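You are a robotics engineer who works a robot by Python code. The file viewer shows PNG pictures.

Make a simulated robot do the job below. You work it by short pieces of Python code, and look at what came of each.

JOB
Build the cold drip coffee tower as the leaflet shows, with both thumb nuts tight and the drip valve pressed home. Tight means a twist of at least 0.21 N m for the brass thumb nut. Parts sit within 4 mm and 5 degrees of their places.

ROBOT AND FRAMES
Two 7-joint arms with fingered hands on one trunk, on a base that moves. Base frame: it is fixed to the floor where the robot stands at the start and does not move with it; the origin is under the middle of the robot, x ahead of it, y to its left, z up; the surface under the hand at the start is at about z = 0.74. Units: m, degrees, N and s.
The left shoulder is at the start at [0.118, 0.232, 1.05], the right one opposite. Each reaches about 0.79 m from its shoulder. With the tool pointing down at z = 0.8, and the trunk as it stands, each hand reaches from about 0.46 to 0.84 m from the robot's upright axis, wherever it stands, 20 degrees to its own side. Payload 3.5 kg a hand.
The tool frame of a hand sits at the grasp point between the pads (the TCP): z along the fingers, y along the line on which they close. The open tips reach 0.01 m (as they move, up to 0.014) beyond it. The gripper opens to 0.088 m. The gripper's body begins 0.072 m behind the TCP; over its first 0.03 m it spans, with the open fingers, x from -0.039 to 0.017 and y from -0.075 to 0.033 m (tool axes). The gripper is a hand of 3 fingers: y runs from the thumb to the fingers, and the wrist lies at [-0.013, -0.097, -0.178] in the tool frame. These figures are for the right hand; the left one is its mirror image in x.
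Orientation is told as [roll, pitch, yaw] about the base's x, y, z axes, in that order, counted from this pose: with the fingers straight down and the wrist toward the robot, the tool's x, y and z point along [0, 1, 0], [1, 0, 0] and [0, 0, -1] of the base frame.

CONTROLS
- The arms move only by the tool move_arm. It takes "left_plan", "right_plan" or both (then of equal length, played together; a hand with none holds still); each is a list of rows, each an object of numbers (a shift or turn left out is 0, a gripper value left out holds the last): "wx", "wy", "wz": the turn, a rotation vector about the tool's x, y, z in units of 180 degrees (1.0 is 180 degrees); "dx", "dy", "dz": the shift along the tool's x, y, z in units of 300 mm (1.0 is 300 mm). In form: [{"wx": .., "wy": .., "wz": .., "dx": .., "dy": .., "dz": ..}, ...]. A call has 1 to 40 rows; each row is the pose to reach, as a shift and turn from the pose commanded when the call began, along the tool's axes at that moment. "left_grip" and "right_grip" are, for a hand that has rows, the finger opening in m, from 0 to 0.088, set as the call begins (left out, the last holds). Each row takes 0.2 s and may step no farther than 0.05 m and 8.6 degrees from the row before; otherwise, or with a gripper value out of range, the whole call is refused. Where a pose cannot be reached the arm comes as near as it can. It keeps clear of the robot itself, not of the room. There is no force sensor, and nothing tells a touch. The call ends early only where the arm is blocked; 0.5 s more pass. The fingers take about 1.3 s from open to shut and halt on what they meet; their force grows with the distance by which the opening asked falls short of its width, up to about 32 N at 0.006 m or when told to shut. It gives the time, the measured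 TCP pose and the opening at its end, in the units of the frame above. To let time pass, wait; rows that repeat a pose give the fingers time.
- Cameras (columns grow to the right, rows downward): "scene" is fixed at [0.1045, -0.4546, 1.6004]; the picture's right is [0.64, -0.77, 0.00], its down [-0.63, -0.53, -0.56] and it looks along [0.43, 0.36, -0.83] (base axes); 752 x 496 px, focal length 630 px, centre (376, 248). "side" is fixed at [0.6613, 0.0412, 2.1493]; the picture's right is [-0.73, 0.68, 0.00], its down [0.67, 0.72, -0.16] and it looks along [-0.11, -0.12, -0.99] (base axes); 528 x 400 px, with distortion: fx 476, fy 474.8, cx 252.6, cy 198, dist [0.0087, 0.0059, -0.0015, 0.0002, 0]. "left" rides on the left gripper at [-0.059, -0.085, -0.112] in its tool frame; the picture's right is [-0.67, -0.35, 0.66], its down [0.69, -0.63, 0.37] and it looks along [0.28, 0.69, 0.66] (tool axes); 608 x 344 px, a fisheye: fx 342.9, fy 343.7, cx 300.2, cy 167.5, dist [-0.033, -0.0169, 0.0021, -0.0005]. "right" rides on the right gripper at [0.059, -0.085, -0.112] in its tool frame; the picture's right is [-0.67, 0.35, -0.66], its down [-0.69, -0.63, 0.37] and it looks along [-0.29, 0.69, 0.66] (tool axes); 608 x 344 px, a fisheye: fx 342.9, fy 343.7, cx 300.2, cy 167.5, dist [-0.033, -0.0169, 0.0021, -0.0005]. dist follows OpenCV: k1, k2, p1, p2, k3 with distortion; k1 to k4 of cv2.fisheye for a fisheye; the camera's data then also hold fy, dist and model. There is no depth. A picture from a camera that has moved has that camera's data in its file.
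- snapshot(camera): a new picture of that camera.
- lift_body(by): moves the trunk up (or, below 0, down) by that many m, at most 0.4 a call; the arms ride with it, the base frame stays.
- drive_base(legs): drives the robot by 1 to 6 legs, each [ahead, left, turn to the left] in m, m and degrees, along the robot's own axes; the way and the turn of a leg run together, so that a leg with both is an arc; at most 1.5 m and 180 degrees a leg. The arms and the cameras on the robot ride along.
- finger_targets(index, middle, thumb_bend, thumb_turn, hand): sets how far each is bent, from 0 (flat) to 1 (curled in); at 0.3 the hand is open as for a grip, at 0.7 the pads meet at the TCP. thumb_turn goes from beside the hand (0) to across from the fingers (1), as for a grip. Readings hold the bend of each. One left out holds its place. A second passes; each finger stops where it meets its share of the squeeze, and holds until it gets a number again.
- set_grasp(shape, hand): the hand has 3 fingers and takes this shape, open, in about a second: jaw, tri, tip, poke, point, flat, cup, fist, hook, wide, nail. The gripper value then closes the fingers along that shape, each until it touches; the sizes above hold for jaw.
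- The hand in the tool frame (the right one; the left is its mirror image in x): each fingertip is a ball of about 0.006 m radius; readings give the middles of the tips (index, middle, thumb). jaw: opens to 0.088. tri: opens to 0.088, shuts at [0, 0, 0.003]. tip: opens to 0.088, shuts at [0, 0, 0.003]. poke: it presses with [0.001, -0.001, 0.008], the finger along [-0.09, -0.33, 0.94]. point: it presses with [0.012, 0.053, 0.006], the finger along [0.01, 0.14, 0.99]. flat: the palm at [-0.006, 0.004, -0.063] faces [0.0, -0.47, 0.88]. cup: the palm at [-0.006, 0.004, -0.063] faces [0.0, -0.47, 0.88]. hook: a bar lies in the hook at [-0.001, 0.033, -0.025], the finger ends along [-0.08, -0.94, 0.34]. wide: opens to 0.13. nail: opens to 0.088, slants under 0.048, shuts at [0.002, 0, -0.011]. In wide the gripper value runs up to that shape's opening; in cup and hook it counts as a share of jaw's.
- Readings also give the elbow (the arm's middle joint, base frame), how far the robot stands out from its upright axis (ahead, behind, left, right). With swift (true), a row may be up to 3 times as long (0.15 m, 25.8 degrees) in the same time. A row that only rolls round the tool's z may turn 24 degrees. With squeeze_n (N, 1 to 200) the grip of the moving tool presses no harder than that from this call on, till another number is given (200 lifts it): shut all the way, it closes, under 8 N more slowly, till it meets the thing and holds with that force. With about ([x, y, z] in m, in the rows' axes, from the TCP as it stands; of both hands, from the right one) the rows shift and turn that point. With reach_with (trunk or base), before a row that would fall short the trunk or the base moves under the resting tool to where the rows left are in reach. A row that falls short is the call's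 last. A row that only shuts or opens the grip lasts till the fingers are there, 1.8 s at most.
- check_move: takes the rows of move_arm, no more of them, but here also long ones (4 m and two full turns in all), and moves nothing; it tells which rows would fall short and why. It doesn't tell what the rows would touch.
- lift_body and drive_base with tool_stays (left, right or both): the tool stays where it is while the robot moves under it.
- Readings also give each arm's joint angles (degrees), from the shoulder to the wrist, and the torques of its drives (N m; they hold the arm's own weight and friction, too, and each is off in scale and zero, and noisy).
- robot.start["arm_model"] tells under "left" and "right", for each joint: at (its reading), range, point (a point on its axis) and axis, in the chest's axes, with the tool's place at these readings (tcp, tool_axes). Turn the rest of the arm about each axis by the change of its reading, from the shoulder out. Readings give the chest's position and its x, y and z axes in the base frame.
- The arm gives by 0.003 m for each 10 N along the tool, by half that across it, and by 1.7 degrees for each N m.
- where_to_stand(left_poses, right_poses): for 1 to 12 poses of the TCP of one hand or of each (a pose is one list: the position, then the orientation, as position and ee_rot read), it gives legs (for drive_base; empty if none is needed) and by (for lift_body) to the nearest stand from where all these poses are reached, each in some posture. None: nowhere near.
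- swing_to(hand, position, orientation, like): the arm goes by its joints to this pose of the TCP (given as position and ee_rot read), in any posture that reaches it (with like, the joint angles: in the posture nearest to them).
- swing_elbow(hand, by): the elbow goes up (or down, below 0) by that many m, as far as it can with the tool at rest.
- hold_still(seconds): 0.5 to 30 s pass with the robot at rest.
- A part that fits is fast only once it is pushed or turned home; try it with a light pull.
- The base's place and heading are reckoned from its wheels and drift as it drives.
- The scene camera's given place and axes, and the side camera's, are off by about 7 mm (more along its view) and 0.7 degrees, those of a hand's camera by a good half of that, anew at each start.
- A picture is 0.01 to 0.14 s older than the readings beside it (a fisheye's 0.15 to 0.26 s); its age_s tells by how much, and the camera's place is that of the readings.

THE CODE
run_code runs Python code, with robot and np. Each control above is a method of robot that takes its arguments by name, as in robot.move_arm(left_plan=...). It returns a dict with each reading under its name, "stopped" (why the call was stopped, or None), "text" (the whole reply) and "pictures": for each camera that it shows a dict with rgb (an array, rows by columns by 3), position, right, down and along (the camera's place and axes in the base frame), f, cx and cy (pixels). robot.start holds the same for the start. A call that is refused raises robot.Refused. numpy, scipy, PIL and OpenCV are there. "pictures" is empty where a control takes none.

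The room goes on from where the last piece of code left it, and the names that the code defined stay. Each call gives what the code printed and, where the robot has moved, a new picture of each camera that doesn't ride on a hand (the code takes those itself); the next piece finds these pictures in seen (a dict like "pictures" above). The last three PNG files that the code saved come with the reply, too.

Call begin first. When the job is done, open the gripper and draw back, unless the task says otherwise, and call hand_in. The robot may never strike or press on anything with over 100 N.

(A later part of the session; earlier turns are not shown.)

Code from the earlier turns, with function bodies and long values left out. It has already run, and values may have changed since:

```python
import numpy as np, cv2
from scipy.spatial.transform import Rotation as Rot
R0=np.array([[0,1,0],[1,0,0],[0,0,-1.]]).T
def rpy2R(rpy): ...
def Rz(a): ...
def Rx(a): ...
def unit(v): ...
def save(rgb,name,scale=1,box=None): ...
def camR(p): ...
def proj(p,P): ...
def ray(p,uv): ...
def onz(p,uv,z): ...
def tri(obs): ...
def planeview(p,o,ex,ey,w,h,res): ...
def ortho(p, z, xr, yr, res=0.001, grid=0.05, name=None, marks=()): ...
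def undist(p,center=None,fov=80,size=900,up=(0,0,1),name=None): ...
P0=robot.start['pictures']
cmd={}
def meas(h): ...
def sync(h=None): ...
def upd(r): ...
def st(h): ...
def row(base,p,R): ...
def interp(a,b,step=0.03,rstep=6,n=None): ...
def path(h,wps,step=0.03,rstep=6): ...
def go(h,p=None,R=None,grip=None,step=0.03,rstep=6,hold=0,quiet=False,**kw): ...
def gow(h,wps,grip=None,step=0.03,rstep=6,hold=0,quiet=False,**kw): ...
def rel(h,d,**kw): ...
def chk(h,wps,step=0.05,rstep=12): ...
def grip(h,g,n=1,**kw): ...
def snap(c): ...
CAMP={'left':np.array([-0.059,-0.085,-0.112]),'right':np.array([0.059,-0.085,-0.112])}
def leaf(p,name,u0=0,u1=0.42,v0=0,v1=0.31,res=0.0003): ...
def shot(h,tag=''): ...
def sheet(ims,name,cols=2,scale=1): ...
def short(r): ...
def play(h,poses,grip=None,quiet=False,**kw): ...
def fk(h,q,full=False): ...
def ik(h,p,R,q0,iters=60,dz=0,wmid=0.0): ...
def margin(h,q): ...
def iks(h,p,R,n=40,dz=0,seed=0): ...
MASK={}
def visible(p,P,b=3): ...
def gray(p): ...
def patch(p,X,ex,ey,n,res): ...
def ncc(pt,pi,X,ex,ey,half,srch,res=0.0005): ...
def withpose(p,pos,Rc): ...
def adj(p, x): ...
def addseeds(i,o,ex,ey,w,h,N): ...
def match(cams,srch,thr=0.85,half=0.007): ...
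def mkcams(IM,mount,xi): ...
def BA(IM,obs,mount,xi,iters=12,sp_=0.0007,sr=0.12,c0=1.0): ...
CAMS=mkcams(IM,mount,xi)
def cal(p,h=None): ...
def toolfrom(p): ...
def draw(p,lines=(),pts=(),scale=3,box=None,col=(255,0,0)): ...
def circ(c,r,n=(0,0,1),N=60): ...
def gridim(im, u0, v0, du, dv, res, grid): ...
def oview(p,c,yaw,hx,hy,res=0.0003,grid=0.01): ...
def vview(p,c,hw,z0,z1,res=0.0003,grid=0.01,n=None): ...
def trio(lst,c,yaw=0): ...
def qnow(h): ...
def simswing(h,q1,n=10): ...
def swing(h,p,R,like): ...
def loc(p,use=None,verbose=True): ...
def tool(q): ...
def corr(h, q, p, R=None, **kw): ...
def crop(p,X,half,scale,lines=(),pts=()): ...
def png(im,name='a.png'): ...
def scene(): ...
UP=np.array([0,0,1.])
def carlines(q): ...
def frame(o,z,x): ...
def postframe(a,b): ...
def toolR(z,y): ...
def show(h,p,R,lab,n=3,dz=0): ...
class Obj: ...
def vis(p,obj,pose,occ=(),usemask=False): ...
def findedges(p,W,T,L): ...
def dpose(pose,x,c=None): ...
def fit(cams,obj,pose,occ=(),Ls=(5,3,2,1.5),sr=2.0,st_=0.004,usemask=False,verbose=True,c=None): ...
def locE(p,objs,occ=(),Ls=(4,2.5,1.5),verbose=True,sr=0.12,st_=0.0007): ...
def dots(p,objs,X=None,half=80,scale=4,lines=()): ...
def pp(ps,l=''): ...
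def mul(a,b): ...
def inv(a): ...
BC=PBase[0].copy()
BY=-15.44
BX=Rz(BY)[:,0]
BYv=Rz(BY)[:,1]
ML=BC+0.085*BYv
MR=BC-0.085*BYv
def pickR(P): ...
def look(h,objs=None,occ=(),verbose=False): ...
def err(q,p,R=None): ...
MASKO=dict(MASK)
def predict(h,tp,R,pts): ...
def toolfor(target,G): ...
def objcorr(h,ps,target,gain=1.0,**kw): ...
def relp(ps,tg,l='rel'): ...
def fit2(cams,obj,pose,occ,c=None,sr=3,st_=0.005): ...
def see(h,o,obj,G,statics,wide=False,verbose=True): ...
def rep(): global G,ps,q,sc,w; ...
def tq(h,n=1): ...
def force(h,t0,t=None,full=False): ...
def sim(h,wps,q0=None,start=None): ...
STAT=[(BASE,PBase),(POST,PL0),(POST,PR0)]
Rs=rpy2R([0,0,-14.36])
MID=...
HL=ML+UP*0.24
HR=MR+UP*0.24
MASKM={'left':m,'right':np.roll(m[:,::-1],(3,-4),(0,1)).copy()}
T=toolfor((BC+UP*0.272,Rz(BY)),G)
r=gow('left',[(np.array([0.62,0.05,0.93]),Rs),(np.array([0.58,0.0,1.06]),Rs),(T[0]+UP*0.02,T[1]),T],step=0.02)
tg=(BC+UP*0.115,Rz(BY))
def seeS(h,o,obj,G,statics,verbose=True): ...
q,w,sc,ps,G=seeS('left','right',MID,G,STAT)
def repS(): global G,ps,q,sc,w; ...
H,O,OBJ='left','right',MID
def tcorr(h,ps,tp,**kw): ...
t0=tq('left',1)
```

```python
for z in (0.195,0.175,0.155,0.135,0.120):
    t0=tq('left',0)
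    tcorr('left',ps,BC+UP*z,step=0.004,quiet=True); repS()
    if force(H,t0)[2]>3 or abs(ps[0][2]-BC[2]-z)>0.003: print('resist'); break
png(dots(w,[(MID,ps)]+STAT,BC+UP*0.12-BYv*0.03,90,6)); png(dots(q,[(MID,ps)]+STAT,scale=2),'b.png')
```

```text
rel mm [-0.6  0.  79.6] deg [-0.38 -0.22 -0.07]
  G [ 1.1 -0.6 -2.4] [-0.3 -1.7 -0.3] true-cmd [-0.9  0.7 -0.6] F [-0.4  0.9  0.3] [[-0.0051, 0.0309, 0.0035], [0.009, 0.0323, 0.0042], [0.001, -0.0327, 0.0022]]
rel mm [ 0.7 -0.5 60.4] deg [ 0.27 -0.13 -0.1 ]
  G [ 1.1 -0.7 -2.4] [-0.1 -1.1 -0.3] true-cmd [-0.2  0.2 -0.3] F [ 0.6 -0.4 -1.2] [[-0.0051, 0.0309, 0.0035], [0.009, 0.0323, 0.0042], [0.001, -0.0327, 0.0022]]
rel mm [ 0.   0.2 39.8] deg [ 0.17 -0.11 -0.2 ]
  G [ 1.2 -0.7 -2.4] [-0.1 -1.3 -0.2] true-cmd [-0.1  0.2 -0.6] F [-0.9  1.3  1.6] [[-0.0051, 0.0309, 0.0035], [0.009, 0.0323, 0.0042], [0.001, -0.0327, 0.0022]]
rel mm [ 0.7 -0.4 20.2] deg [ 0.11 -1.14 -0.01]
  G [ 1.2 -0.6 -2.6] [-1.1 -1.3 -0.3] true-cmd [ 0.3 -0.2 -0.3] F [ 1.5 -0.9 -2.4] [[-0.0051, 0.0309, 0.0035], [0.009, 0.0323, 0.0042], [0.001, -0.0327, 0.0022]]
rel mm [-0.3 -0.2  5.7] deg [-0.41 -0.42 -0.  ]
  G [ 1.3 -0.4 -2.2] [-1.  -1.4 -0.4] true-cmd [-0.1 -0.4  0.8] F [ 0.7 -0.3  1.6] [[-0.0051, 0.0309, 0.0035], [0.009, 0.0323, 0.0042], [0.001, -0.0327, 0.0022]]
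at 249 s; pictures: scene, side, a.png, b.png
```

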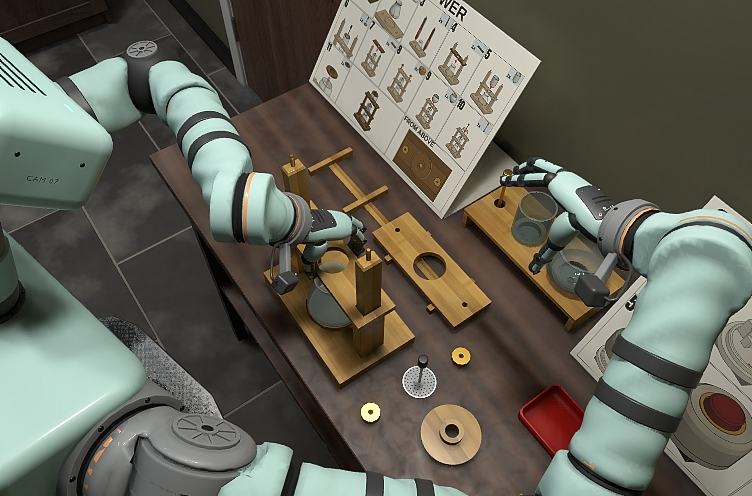

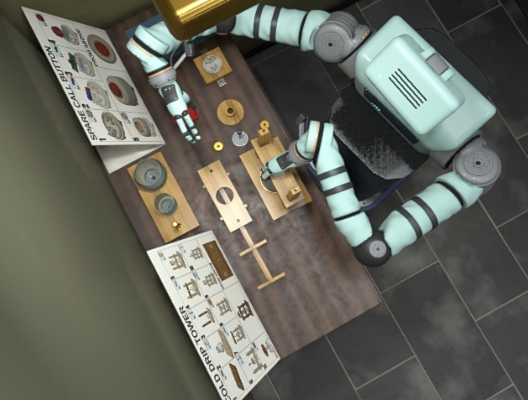

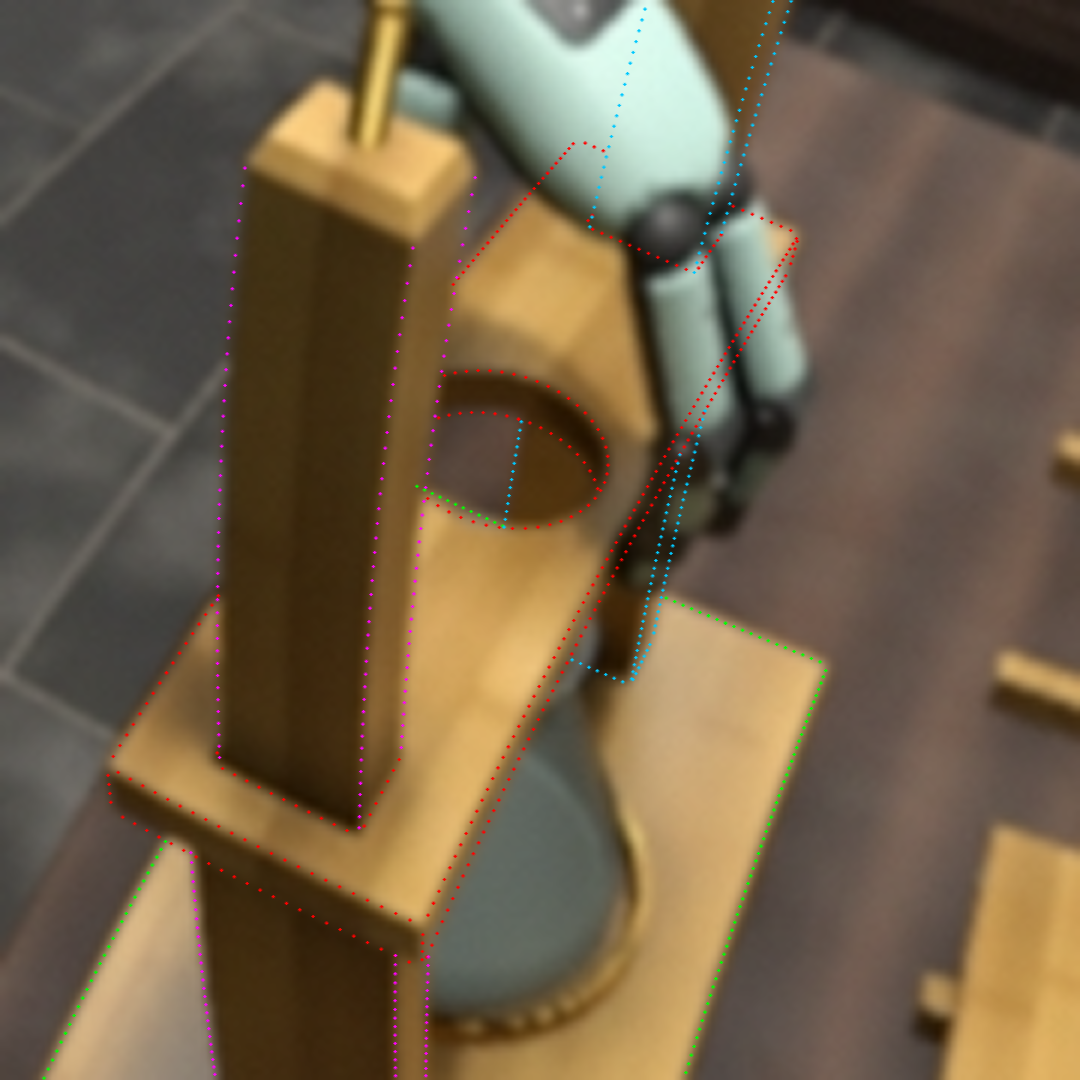

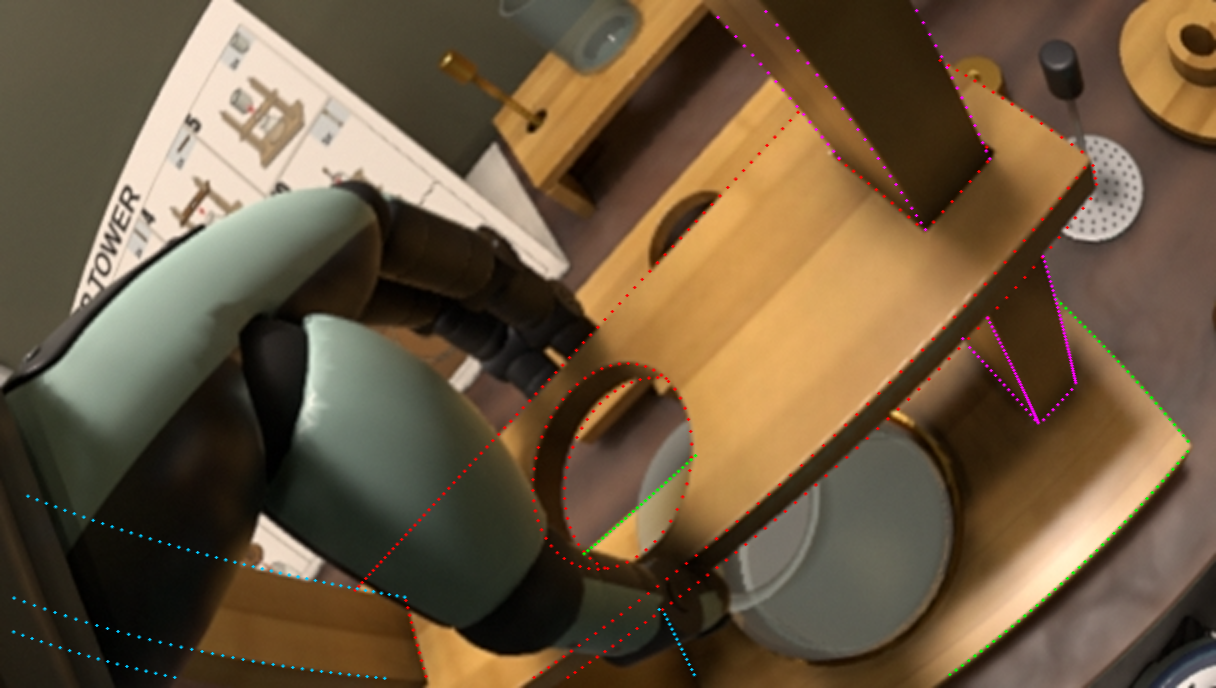

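```python
t0=tq('left',1)
tcorr('left',ps,BC+UP*0.1155,step=0.002,quiet=True); repS()
for i in range(3):
    if force(H,t0)[2]>2: break
    rel('left',[0,0,-0.0012],quiet=True); repS()
grip('left',0.08,quiet=True); MASK['left']=MASKO['left']
rel('left',[0,0,0.06],step=0.015)
PMf=(BC+UP*0.115,Rz(BY))
q=look('left',STAT,[(MID,PMf)]); w=look('right',STAT,[(MID,PMf)]); sc=scene()
ps=fit([q,w,sc],MID,PMf,STAT,usemask=True); relp(ps,PMf)
png(dots(q,[(MID,ps)]+STAT,scale=2),'b.png')
```

```text
rel mm [-0.1  0.5  0.1] deg [ 0.02 -1.14 -0.07]
  G [ 1.2 -0.4 -2.4] [-1.2 -1.6 -0.1] true-cmd [-0.1  0.3  0. ] F [-0.5  0.3  0.6] [[-0.0051, 0.0309, 0.0035], [0.009, 0.0323, 0.0042], [0.001, -0.0327, 0.0022]]
rel mm [-0.1  0.5  0. ] deg [ 0.07 -0.91 -0.08]
  G [ 1.3 -0.5 -2.9] [-1.  -1.4 -0.2] true-cmd [-0.2  0.1  1. ] F [1.  0.5 2.9] [[-0.0051, 0.0309, 0.0035], [0.009, 0.0323, 0.0042], [0.001, -0.0327, 0.0022]]
left t 255.5 pos [ 0.4315 -0.1099  0.9388] rpy [1.4, -0.4, -15.7] gap 0.0812 err mm [-1.4 -0.7  0.4] deg [ 0.2  0.  -0.1]
   q [110.2, 22.2, -63.7, 110.7, 104.7, -126.9, 134.9] tq [13.78, 2.99, 4.49, -1.59, -0.63, -0.11, 0.01] bend [0.35, 0.33, 0.33, 0.98] elbow [0.4188, 0.1962, 1.0731]
fit n [250, 286, 319] med 0.19 d deg [ 0.16  0.03 -0.1 ] mm [-0.05  0.72 -0.12] sd [0.11 0.2  0.05] [0.06 0.07 0.12]
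rel mm [-0.2  0.7 -0.1] deg [ 0.14  0.07 -0.1 ]
at 257 s; pictures: scene, side, b.png
```

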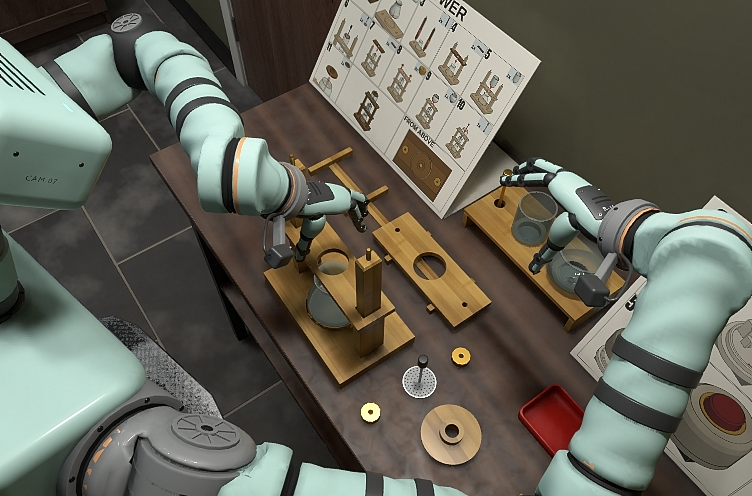

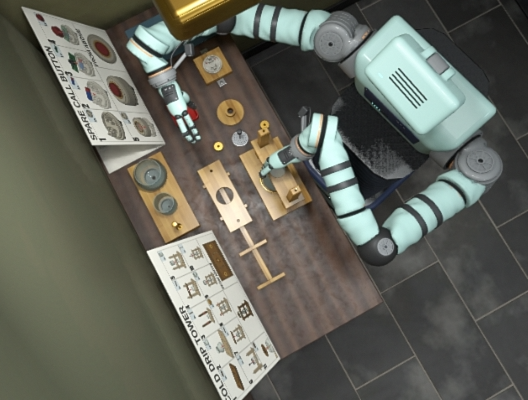

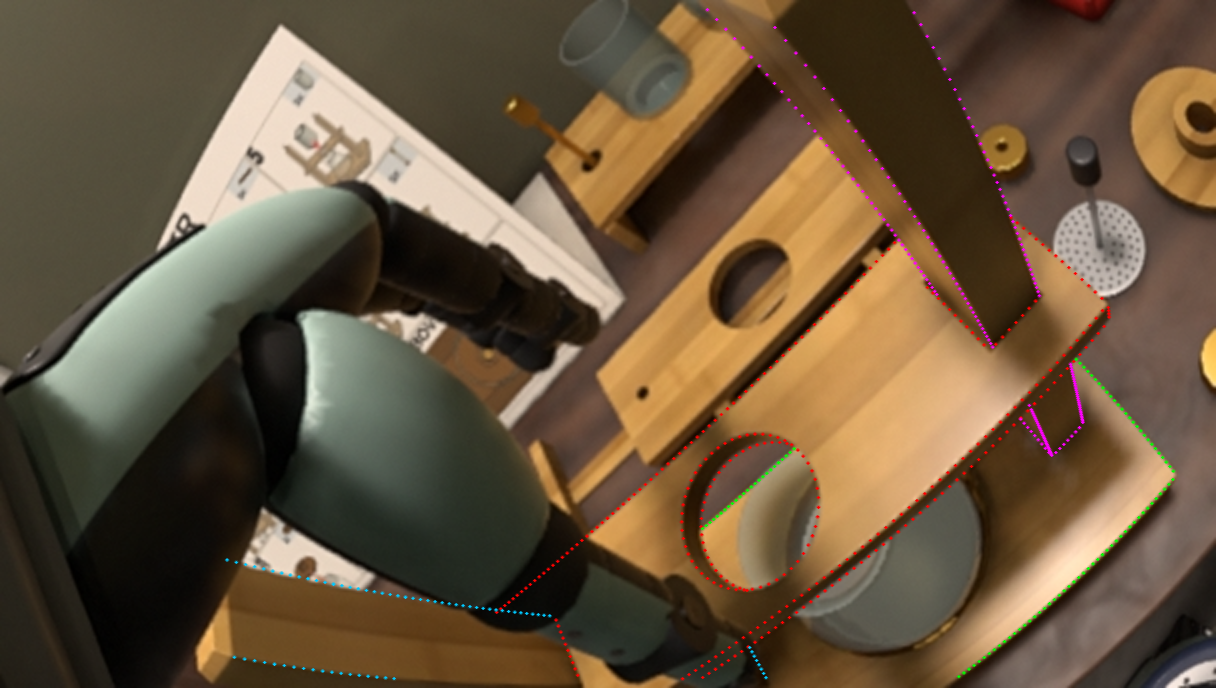

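```python
PMf=(BC+UP*0.115+BYv*0.0005,Rz(BY)); STAT=STAT[:3]+[(MID,PMf)]
qa=q
rel('left',[0,0,0.12],step=0.03); qb=look('left',STAT)
for rp,tp in [([-20,-20,-80],[0.56,0.07,1.02]),([-15,-15,-75],[0.56,0.06,1.0]),([-15,-15,-60],[0.54,0.08,1.0]),([-20,-10,-85],[0.57,0.05,0.98])]:
    predict('left',tp,rpy2R(rp),[BC+UP*0.115,BC+UP*0.2,HL,HR,BC])
SC00=cal(P0['scene'],'scene')
cs=[CAMS[7],CAMS[8],qa,qb,SC00,sc]
sheet([oview(c,[0.70,-0.28,0.85],0,0.06,0.125,0.00036) for c in cs],'a.png')
```

```text
left t 258.5 pos [ 0.4348 -0.1101  1.0597] rpy [1.4, -0.4, -15.7] gap 0.0812 err mm [ 1.9 -0.9  1.3] deg [ 0.2  0.  -0.1]
   q [126.5, 25.9, -56.1, 100.3, 123.2, -131.3, 130.5] tq [13.4, 4.17, 3.71, -2.03, -0.69, 0.04, 0.05] bend [0.35, 0.33, 0.33, 0.98] elbow [0.4006, 0.1951, 1.1575]
[-20. -20. -80.] cam [0.522 0.188 1.108] [[461.0, 159.0], [439.0, 90.0], [441.0, 88.0], [414.0, 33.0], [478.0, 228.0]] [  82.   31.   -6.   76.  141. -124.   23.] 0.0 elbow [0.4  0.31 0.95] wrist [0.61 0.23 1.14]
[-15. -15. -75.] cam [0.504 0.163 1.097] [[477.0, 118.0], [451.0, 44.0], [449.0, 44.0], [423.0, -18.0], [496.0, 192.0]] [  79.   30.   -7.   85.  130. -121.   26.] 0.0001 elbow [0.4  0.31 0.94] wrist [0.58 0.21 1.14]
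[-15. -15. -60.] cam [0.459 0.165 1.097] [[503.0, 115.0], [481.0, 38.0], [459.0, 44.0], [467.0, -31.0], [518.0, 191.0]] [  72.   36.   -6.  101.  120. -114.   39.] 0.0 elbow [0.38 0.34 0.92] wrist [0.52 0.23 1.14]
[-20. -10. -85.] cam [0.544 0.154 1.088] [[436.0, 107.0], [413.0, 32.0], [428.0, 21.0], [381.0, -25.0], [454.0, 182.0]] [  86.   28.  -13.   67.  142. -132.   21.] 0.0 elbow [0.41 0.28 0.96] wrist [0.63 0.18 1.12]
at 259 s; pictures: scene, side, a.png
```

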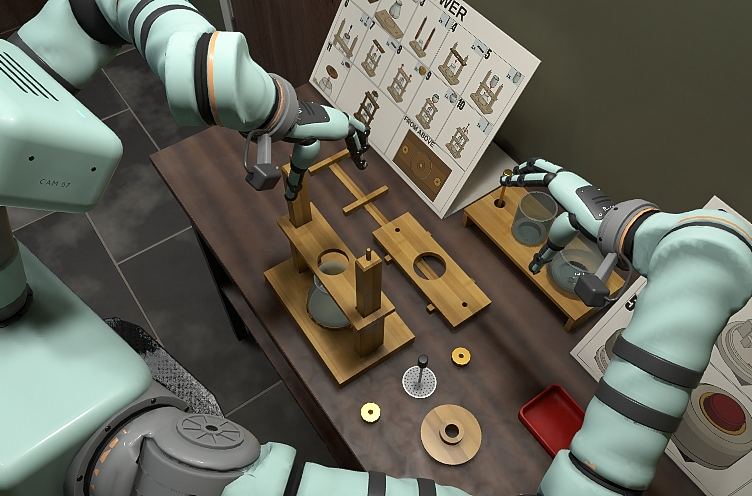

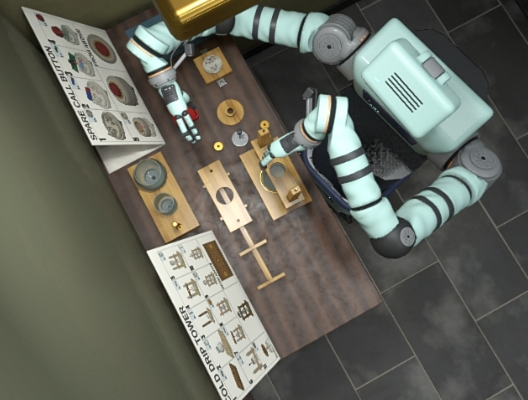

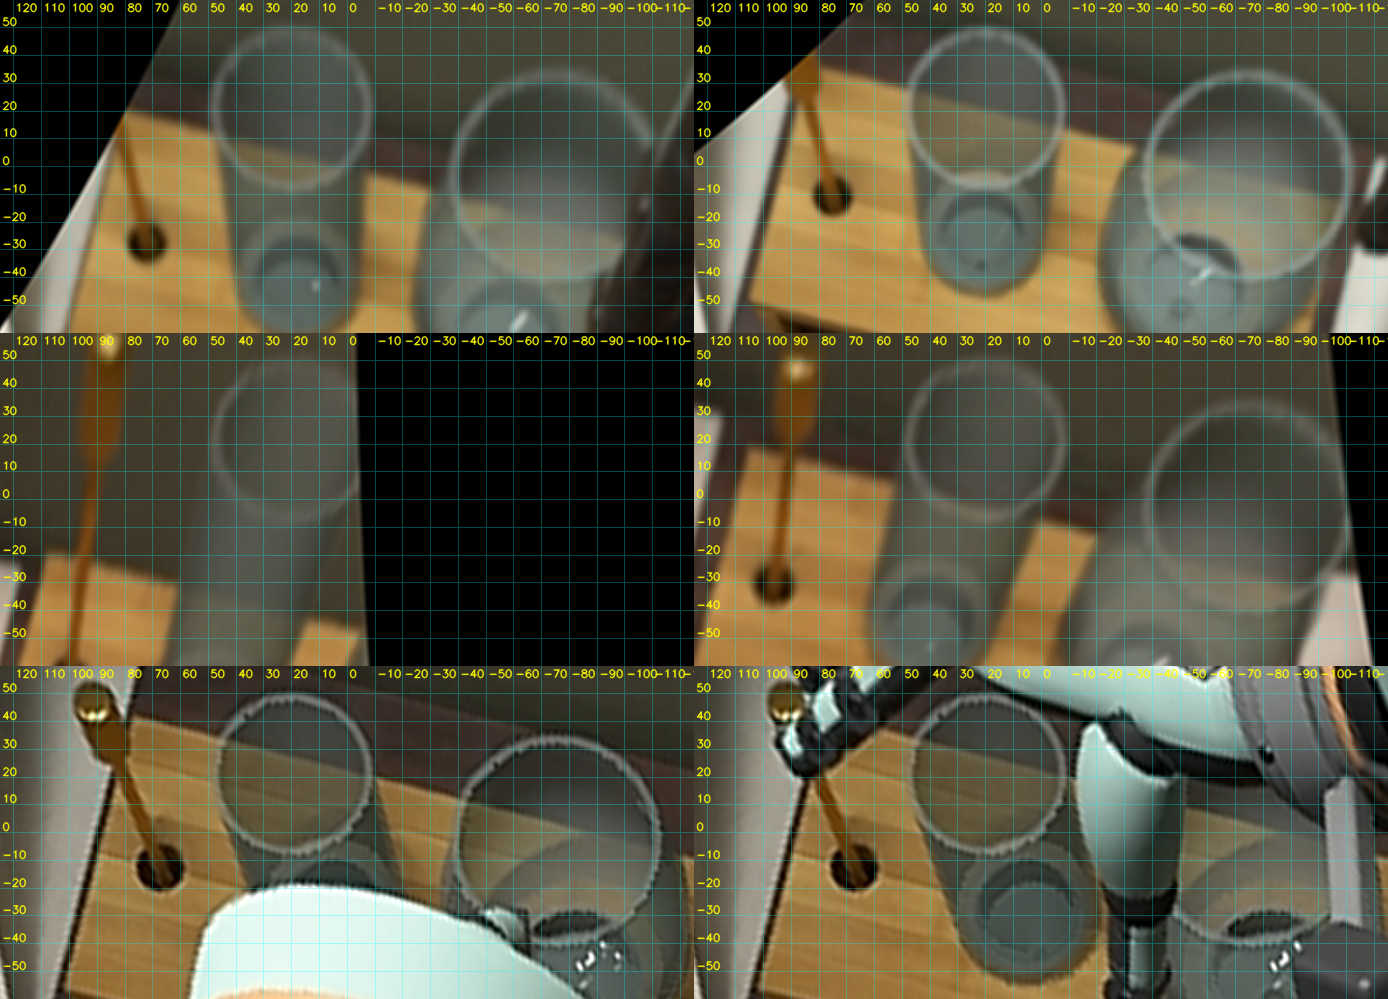

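```python
c0=[0.70,-0.28,0.85]
print('valve hole',trio([(cs[1],-11,75),(cs[0],-28,72),(cs[3],-31,96),(cs[4],-13,67)],c0))
print('valve top',trio([(cs[3],47,88),(cs[4],47,91),(cs[2],54,86)],c0))
CUP,e=trio([(cs[0],21,20),(cs[1],20.5,20),(cs[3],22,20),(cs[4],21,18.5)],c0); print('cup',CUP,e)
GLB,e=trio([(cs[1],-3,-74.5),(cs[3],-2,-75),(cs[4],-3,-76),(cs[0],-3,-75)],c0); print('globe',GLB,e)
Rlo=rpy2R([-18,-15,-92]); plo=[0.60,0.07,0.99]
predict('left',plo,Rlo,[BC+UP*0.115,BC+UP*0.2,HL,HR,BC])
r=gow('left',[([0.52,0.03,1.07],rpy2R([-5,-5,-40])),(plo,Rlo)]); assert not r.get('bad')
Rc_=rpy2R([0,0,-14])
wps=[(np.array([0.62,-0.29,1.0]),rpy2R([5,-10,20])),(CUP+UP*0.06,Rc_),(CUP-UP*0.015,Rc_),(CUP+UP*0.12,Rc_),(np.array([0.56,-0.17,1.0]),Rc_),(BC+UP*0.25,Rc_),(BC+UP*0.17,Rc_)]
sim('right',wps); chk('right',wps,0.04,8)
```

```text
valve hole (array([ 0.7375, -0.1923,  0.7844]), [array([ 0.2, -0. ]), array([0.2, 0. ]), array([0.1, 0.1]), array([-0.2, -0.1])])
valve top (array([ 0.7409, -0.1916,  0.8559]), [array([-0.4, -0.6]), array([-0.1,  0.6]), array([-0.3,  0.6])])
cup [ 0.7224 -0.2603  0.8487] [array([0.2, 0.3]), array([ 0.6, -0.3]), array([0.5, 0.2]), array([-0.4, -0.4])]
globe [ 0.6984 -0.3555  0.8487] [array([ 0.5, -0.1]), array([0.4, 0.3]), array([-0.1, -0.3]), array([0., 0.])]
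[-18. -15. -92.] cam [0.583 0.185 1.088] [[437.0, 105.0], [410.0, 37.0], [426.0, 18.0], [374.0, -7.0], [459.0, 177.0]] [  93.   27.  -12.   49.  148. -139.   10.] 0.0 elbow [0.42 0.27 1.  ] wrist [0.67 0.2  1.12]
left t 263.2 pos [0.6004 0.0714 0.9911] rpy [-18.3, -15.1, -91.8] gap 0.0812 err mm [0.4 1.4 1.1] deg [-0.1  0.3  0.1]
   q [92.1, 26.2, -7.7, 51.1, 148.5, -142.9, 14.3] tq [18.7, 3.87, 1.63, 2.08, 0.33, 0.76, 0.08] bend [0.35, 0.33, 0.33, 0.98] elbow [0.4188, 0.2632, 0.9936]
   [ 0.62 -0.29  1.  ] [ 69.  72. -17.  97. 105. -90.  43.] err 0.0 minmargin 13 elbow [ 0.3  -0.48  1.01] wrist [ 0.51 -0.36  1.16]
   [ 0.722 -0.26   0.909] [  86.   51.  -40.   73.   79. -101.   76.] err 0.0 minmargin 48 elbow [ 0.39 -0.38  1.  ] wrist [ 0.63 -0.25  1.09]
   [ 0.722 -0.26   0.834] [ 78.  50. -42.  74.  71. -92.  75.] err 0.0 minmargin 65 elbow [ 0.38 -0.38  0.96] wrist [ 0.63 -0.25  1.01]
   [ 0.722 -0.26   0.969] [  92.   51.  -39.   69.   84. -108.   76.] err 0.0 minmargin 56 elbow [ 0.39 -0.37  1.03] wrist [ 0.63 -0.25  1.15]
   [ 0.56 -0.17  1.  ] [  99.   63.  -49.  112.  115. -132.  125.] err 0.0 minmargin 32 elbow [ 0.37 -0.41  1.08] wrist [ 0.46 -0.16  1.18]
   [ 0.432 -0.108  1.017] [ 122.   63.  -63.  131.  137. -134.  157.] err 0.0 minmargin 13 elbow [ 0.35 -0.38  1.17] wrist [ 0.34 -0.1   1.2 ]
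   [ 0.432 -0.108  0.937] [ 111.   60.  -67.  138.  123. -132.  162.] err 0.0 minmargin 6 elbow [ 0.38 -0.38  1.11] wrist [ 0.34 -0.1   1.12]
every row is in reach
right fingertips at the last pose, as now bent (base frame): [[0.481, -0.115, 0.935], [0.479, -0.129, 0.934], [0.384, -0.096, 0.936]]
at 263 s; pictures: scene, side
```

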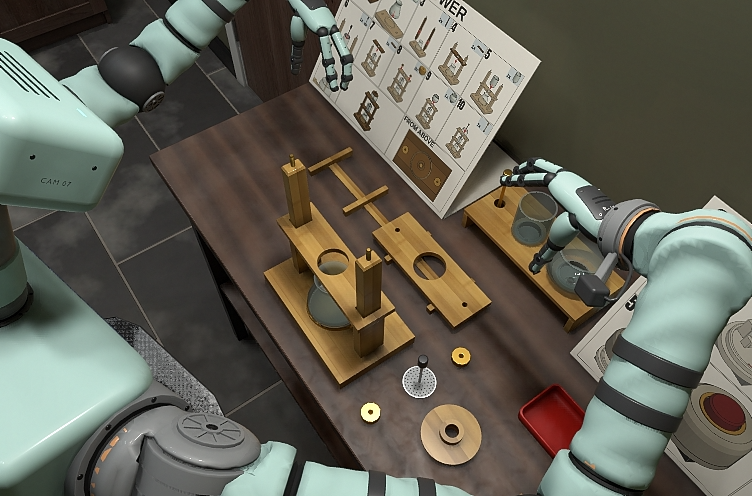

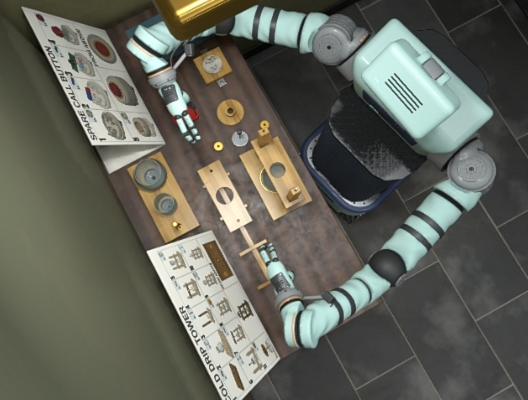

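```python
r=gow('right',[(np.array([0.62,-0.29,1.0]),rpy2R([5,-10,20])),(np.array([0.69,-0.27,0.94]),Rc_),(CUP+UP*0.05,Rc_)],grip=0.08); assert not r.get('bad')
q=look('right'); err(q,CUP,Rc_); qc=q
VAL=np.array([0.7375,-0.1923,0.7844])
L=[circ(CUP,0.029),circ([CUP[0],CUP[1],0.7844],0.0215),circ(GLB,0.038),circ(VAL,0.008),[VAL,VAL+UP*0.072]]
png(draw(q,L,scale=2.4))
```

```text
right t 267.2 pos [ 0.7227 -0.26    0.9005] rpy [-0.1, 0.1, -13.9] gap 0.081 err mm [0.3 0.3 1.8] deg [-0.1  0.1  0.1]
   q [85.4, 52.3, -42.0, 74.4, 79.0, -99.7, 77.2] tq [14.95, 5.19, 5.15, 2.18, -0.43, 0.09, -0.12] bend [0.33, 0.34, 0.33, 0.98] elbow [0.3842, -0.3826, 1.0044]
  err mm [ 0.5  0.5 51.2] [-0.13  0.09  0.31] true-cmd [0.5 0.5 1.2]
at 268 s; pictures: scene, side, a.png
```

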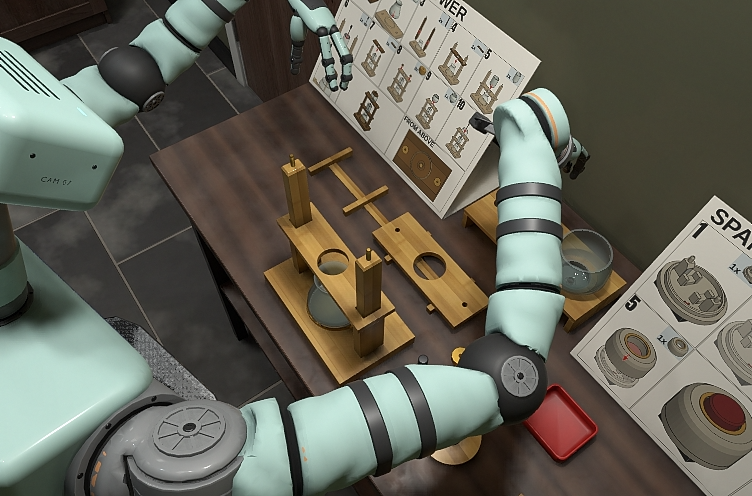

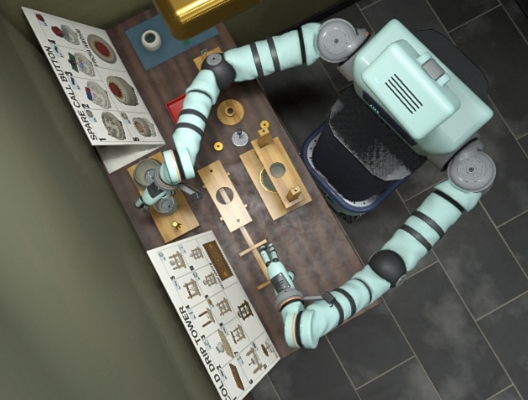

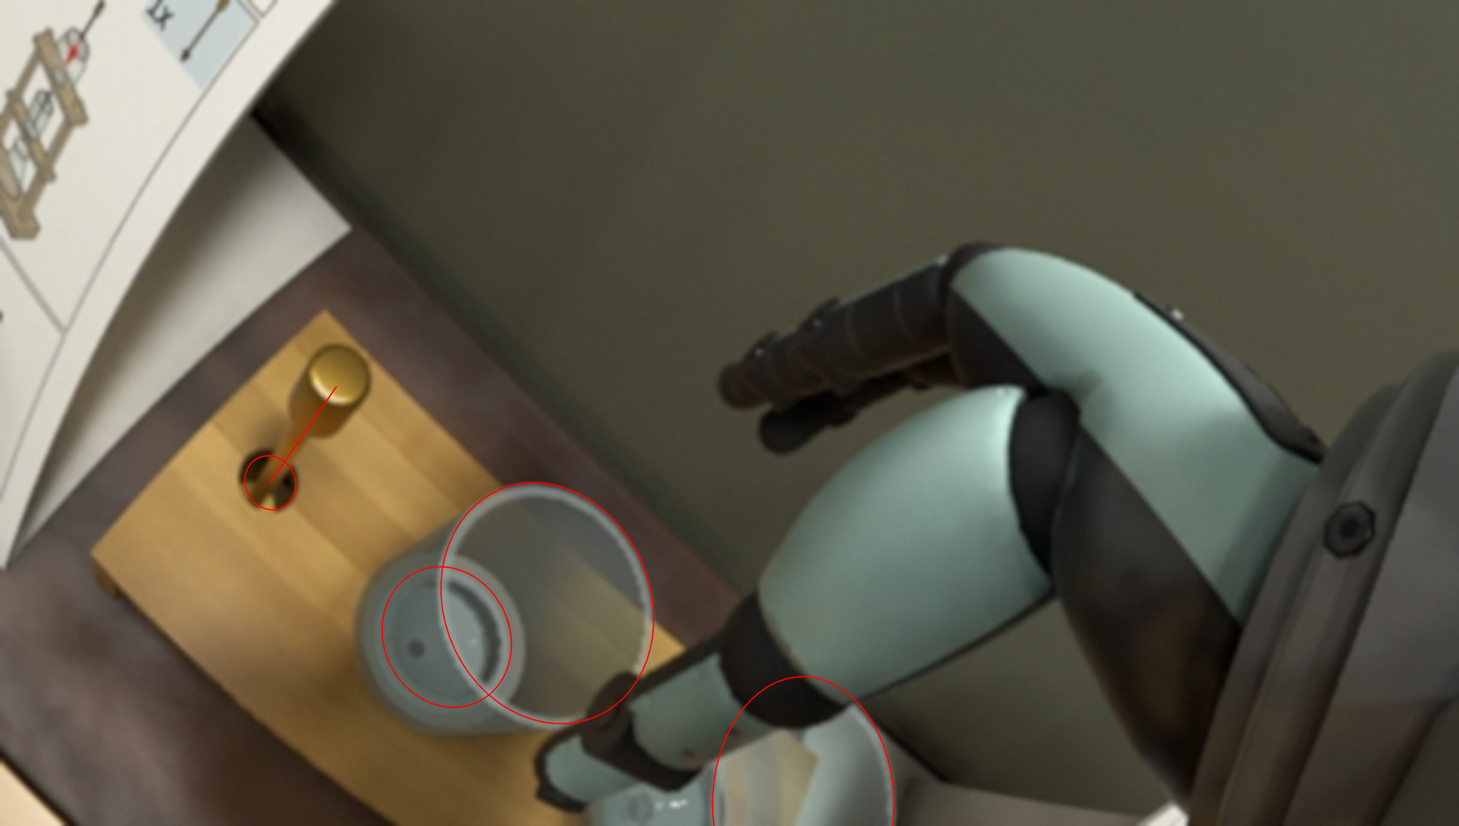

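```python
gp=CUP-UP*0.014+Rc_[:,0]*0.001
for dz in (0.02,0.0):
    corr('right',q,gp+[0,0,dz],Rc_,step=0.012,quiet=True); q=look('right'); err(q,gp,Rc_)
qd=q
r=grip('right',0.0,squeeze_n=10); print(r['right_fingertips'])
q=look('right'); err(q,gp,Rc_)
G=mul(inv((q['P'],q['R'])),(CUP,np.eye(3)))
def cupl(ps): 
    o,R=ps; n=R[:,2]; return [circ(o,0.029,n),circ(o-n*0.064,0.029,n),circ(o-n*0.08,0.003,n)]
im1=draw(q,cupl((CUP,np.eye(3))),scale=2)
rel('right',[0,0,0.02],step=0.004,quiet=True); rel('right',[0,0,0.04],step=0.01)
q=look('right'); ps=mul((q['P'],q['R']),G); print(q['tips'].tolist())
sheet([im1,draw(q,cupl(ps),scale=2)],'a.png',1)
```

```text
err mm [ 1.  -0.6 19.8] [ 0.2  -0.16 -0.3 ] true-cmd [ 1.5 -0.1  1. ]
  err mm [-0.8  0.9 -0.6] [-0.06  0.3  -0.21] true-cmd [0.7 0.8 0.5]
right t 272.6 pos [ 0.7223 -0.2574  0.8339] rpy [-0.2, 0.3, -14.2] gap 0.0514 err mm [1.1 1.9 0.3] deg [-0.   0.3 -0.2]
   q [79.0, 50.6, -43.5, 75.1, 72.2, -92.4, 77.2] tq [15.08, 5.69, 5.16, 1.84, -0.48, 0.05, -0.09] bend [0.46, 0.46, 0.47, 1.0] elbow [0.3723, -0.3857, 0.9688]
[[0.0046, 0.0336, 0.003], [-0.0086, 0.0332, 0.0023], [0.0, -0.0325, 0.003]]
  err mm [-0.7  0.9 -0.5] [-0.08  0.23 -0.22] true-cmd [0.8 0.8 0.6]
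right t 275.8 pos [ 0.7225 -0.2589  0.8922] rpy [-0.2, 0.3, -14.2] gap 0.0507 err mm [ 1.3  0.4 -1.4] deg [-0.   0.3 -0.2]
   q [84.5, 51.8, -41.6, 74.6, 78.3, -99.8, 77.9] tq [15.39, 5.88, 5.5, 2.25, -0.45, 0.02, -0.03] bend [0.46, 0.46, 0.47, 1.0] elbow [0.383, -0.3833, 0.9932]
[[0.004, 0.032, 0.0027], [-0.0087, 0.0316, 0.0039], [0.0, -0.0325, 0.003]]
at 276 s; pictures: scene, side, a.png
```

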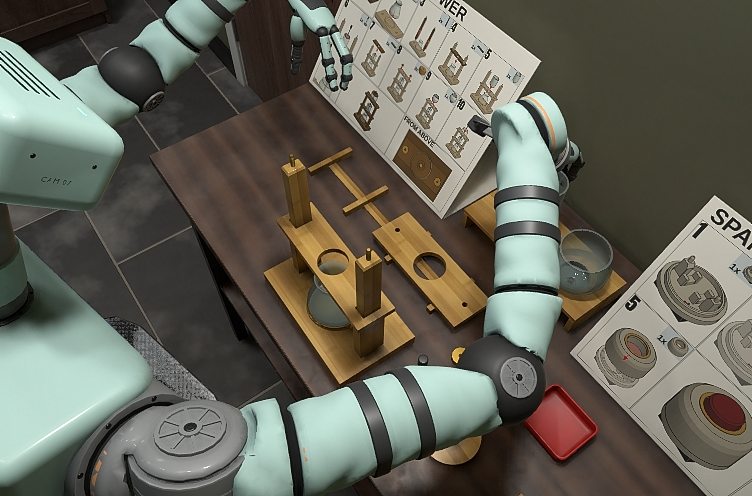

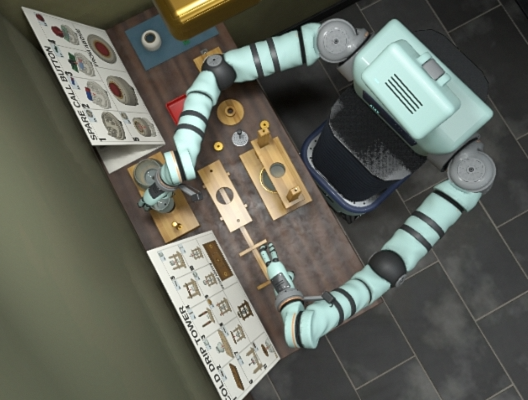

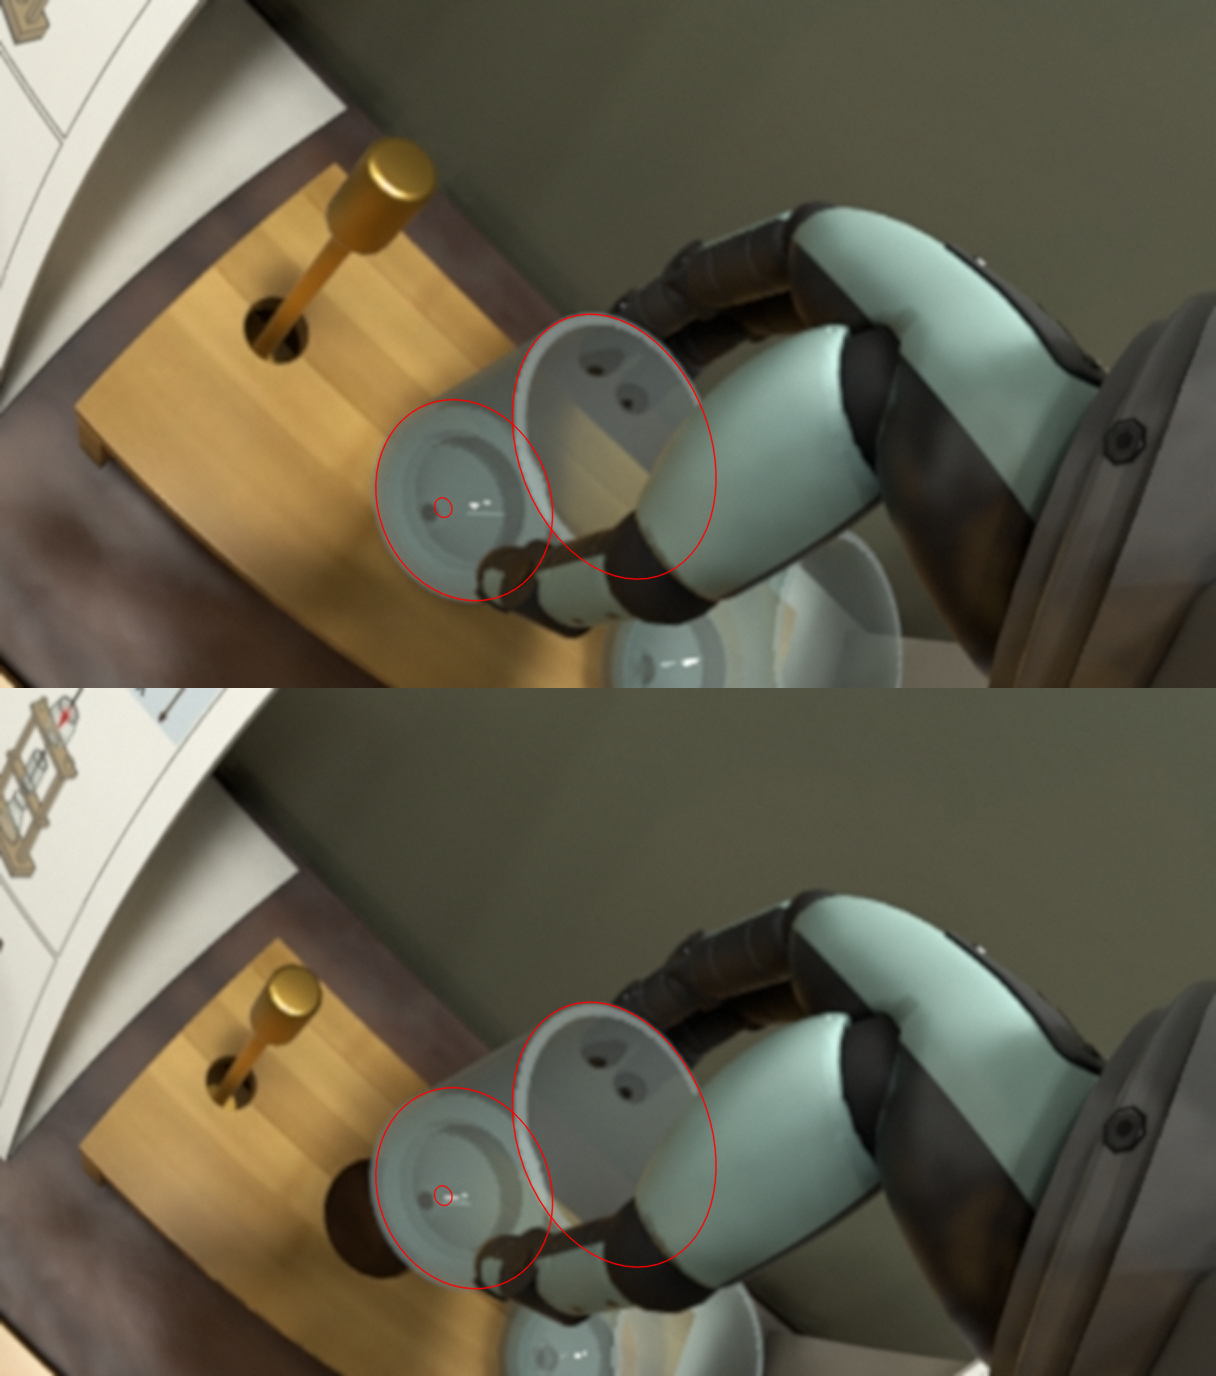

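```python
def segd(a,b,P):
    t=np.clip((P-a)@(b-a)/((b-a)@(b-a)),0,1); return np.linalg.norm(a+t[:,None]*(b-a)-P,axis=1).min()
TOW=np.array([M+UP*z+BX*x for M in (ML,MR) for z in np.arange(0,0.255,0.01) for x in (-0.013,0.013)])
def clear(h,qq=None,P=None):
    p,R,pts,_=fk(h,qnow(h) if qq is None else qq,True); P=TOW if P is None else P
    print('  clearance mm: upper %.0f fore %.0f wrist %.0f cam %.0f'%(1000*(segd(pts[1],pts[3],P)-0.06),1000*(segd(pts[3],pts[5],P)-0.055),1000*(segd(pts[5],p+R@[0,-0.05,-0.1],P)-0.045),1000*(np.linalg.norm(P-(p+R@CAMP[h]),axis=1).min()-0.025)))
Rt=Rz(20)@Rc_
def placeT(c,R,G): return np.array(c)-R@G[0],R
cz=0.115+0.0643
T=placeT(PMf[0]+UP*(0.0643+0.045),Rt,G)
r=gow('right',[(np.array([0.70,-0.26,0.97]),Rc_),(np.array([0.57,-0.16,1.02]),Rt),(T[0]+UP*0.04,Rt),T],step=0.02); assert not r.get('bad'); clear('right')
MASK['right']=MASKM['right']
q=look('right',STAT,verbose=True); w=look('left',STAT,verbose=True); sc=scene(); ps=mul((q['P'],q['R']),G); relp((ps[0],Rz(BY)),PMf)
def cupl(ps): 
    o,R=ps; n=R[:,2]; return [circ(o,0.029,n),circ(o-n*0.064,0.029,n),circ(o-n*0.074,0.02,n),circ(o-n*0.092,0.003,n)]
png(dots(w,STAT,PMf[0]+UP*0.05,90,6,cupl(ps))); png(dots(q,STAT,scale=2,lines=cupl(ps)),'b.png'); png(dots(sc,STAT,PMf[0]+UP*0.05,60,8,cupl(ps)),'c.png')
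```

```text
right t 281.4 pos [ 0.4304 -0.1084  0.9747] rpy [0.3, 0.0, 5.9] gap 0.0507 err mm [-1.  -2.3 -2.6] deg [ 0.3  0.  -0.1]
   q [105.1, 65.7, -52.2, 139.0, 120.6, -122.6, 131.6] tq [10.79, 2.53, 4.53, -1.02, -0.57, -0.24, -0.04] bend [0.47, 0.47, 0.47, 1.0] elbow [0.356, -0.4098, 1.1042]
  clearance mm: upper 152 fore 84 wrist 53 cam 108
locE n 485 med 0.25 [ 0.08  0.11 -0.15] [-0.1 -1.2  0.5]
locE n 803 med 0.21 [ 0.02 -0.03 -0.03] [ 0.4 -0.5  0.4]
rel mm [  0.7  -1.5 107.3] deg [0. 0. 0.]
at 282 s; pictures: scene, side, a.png, b.png, c.png
```

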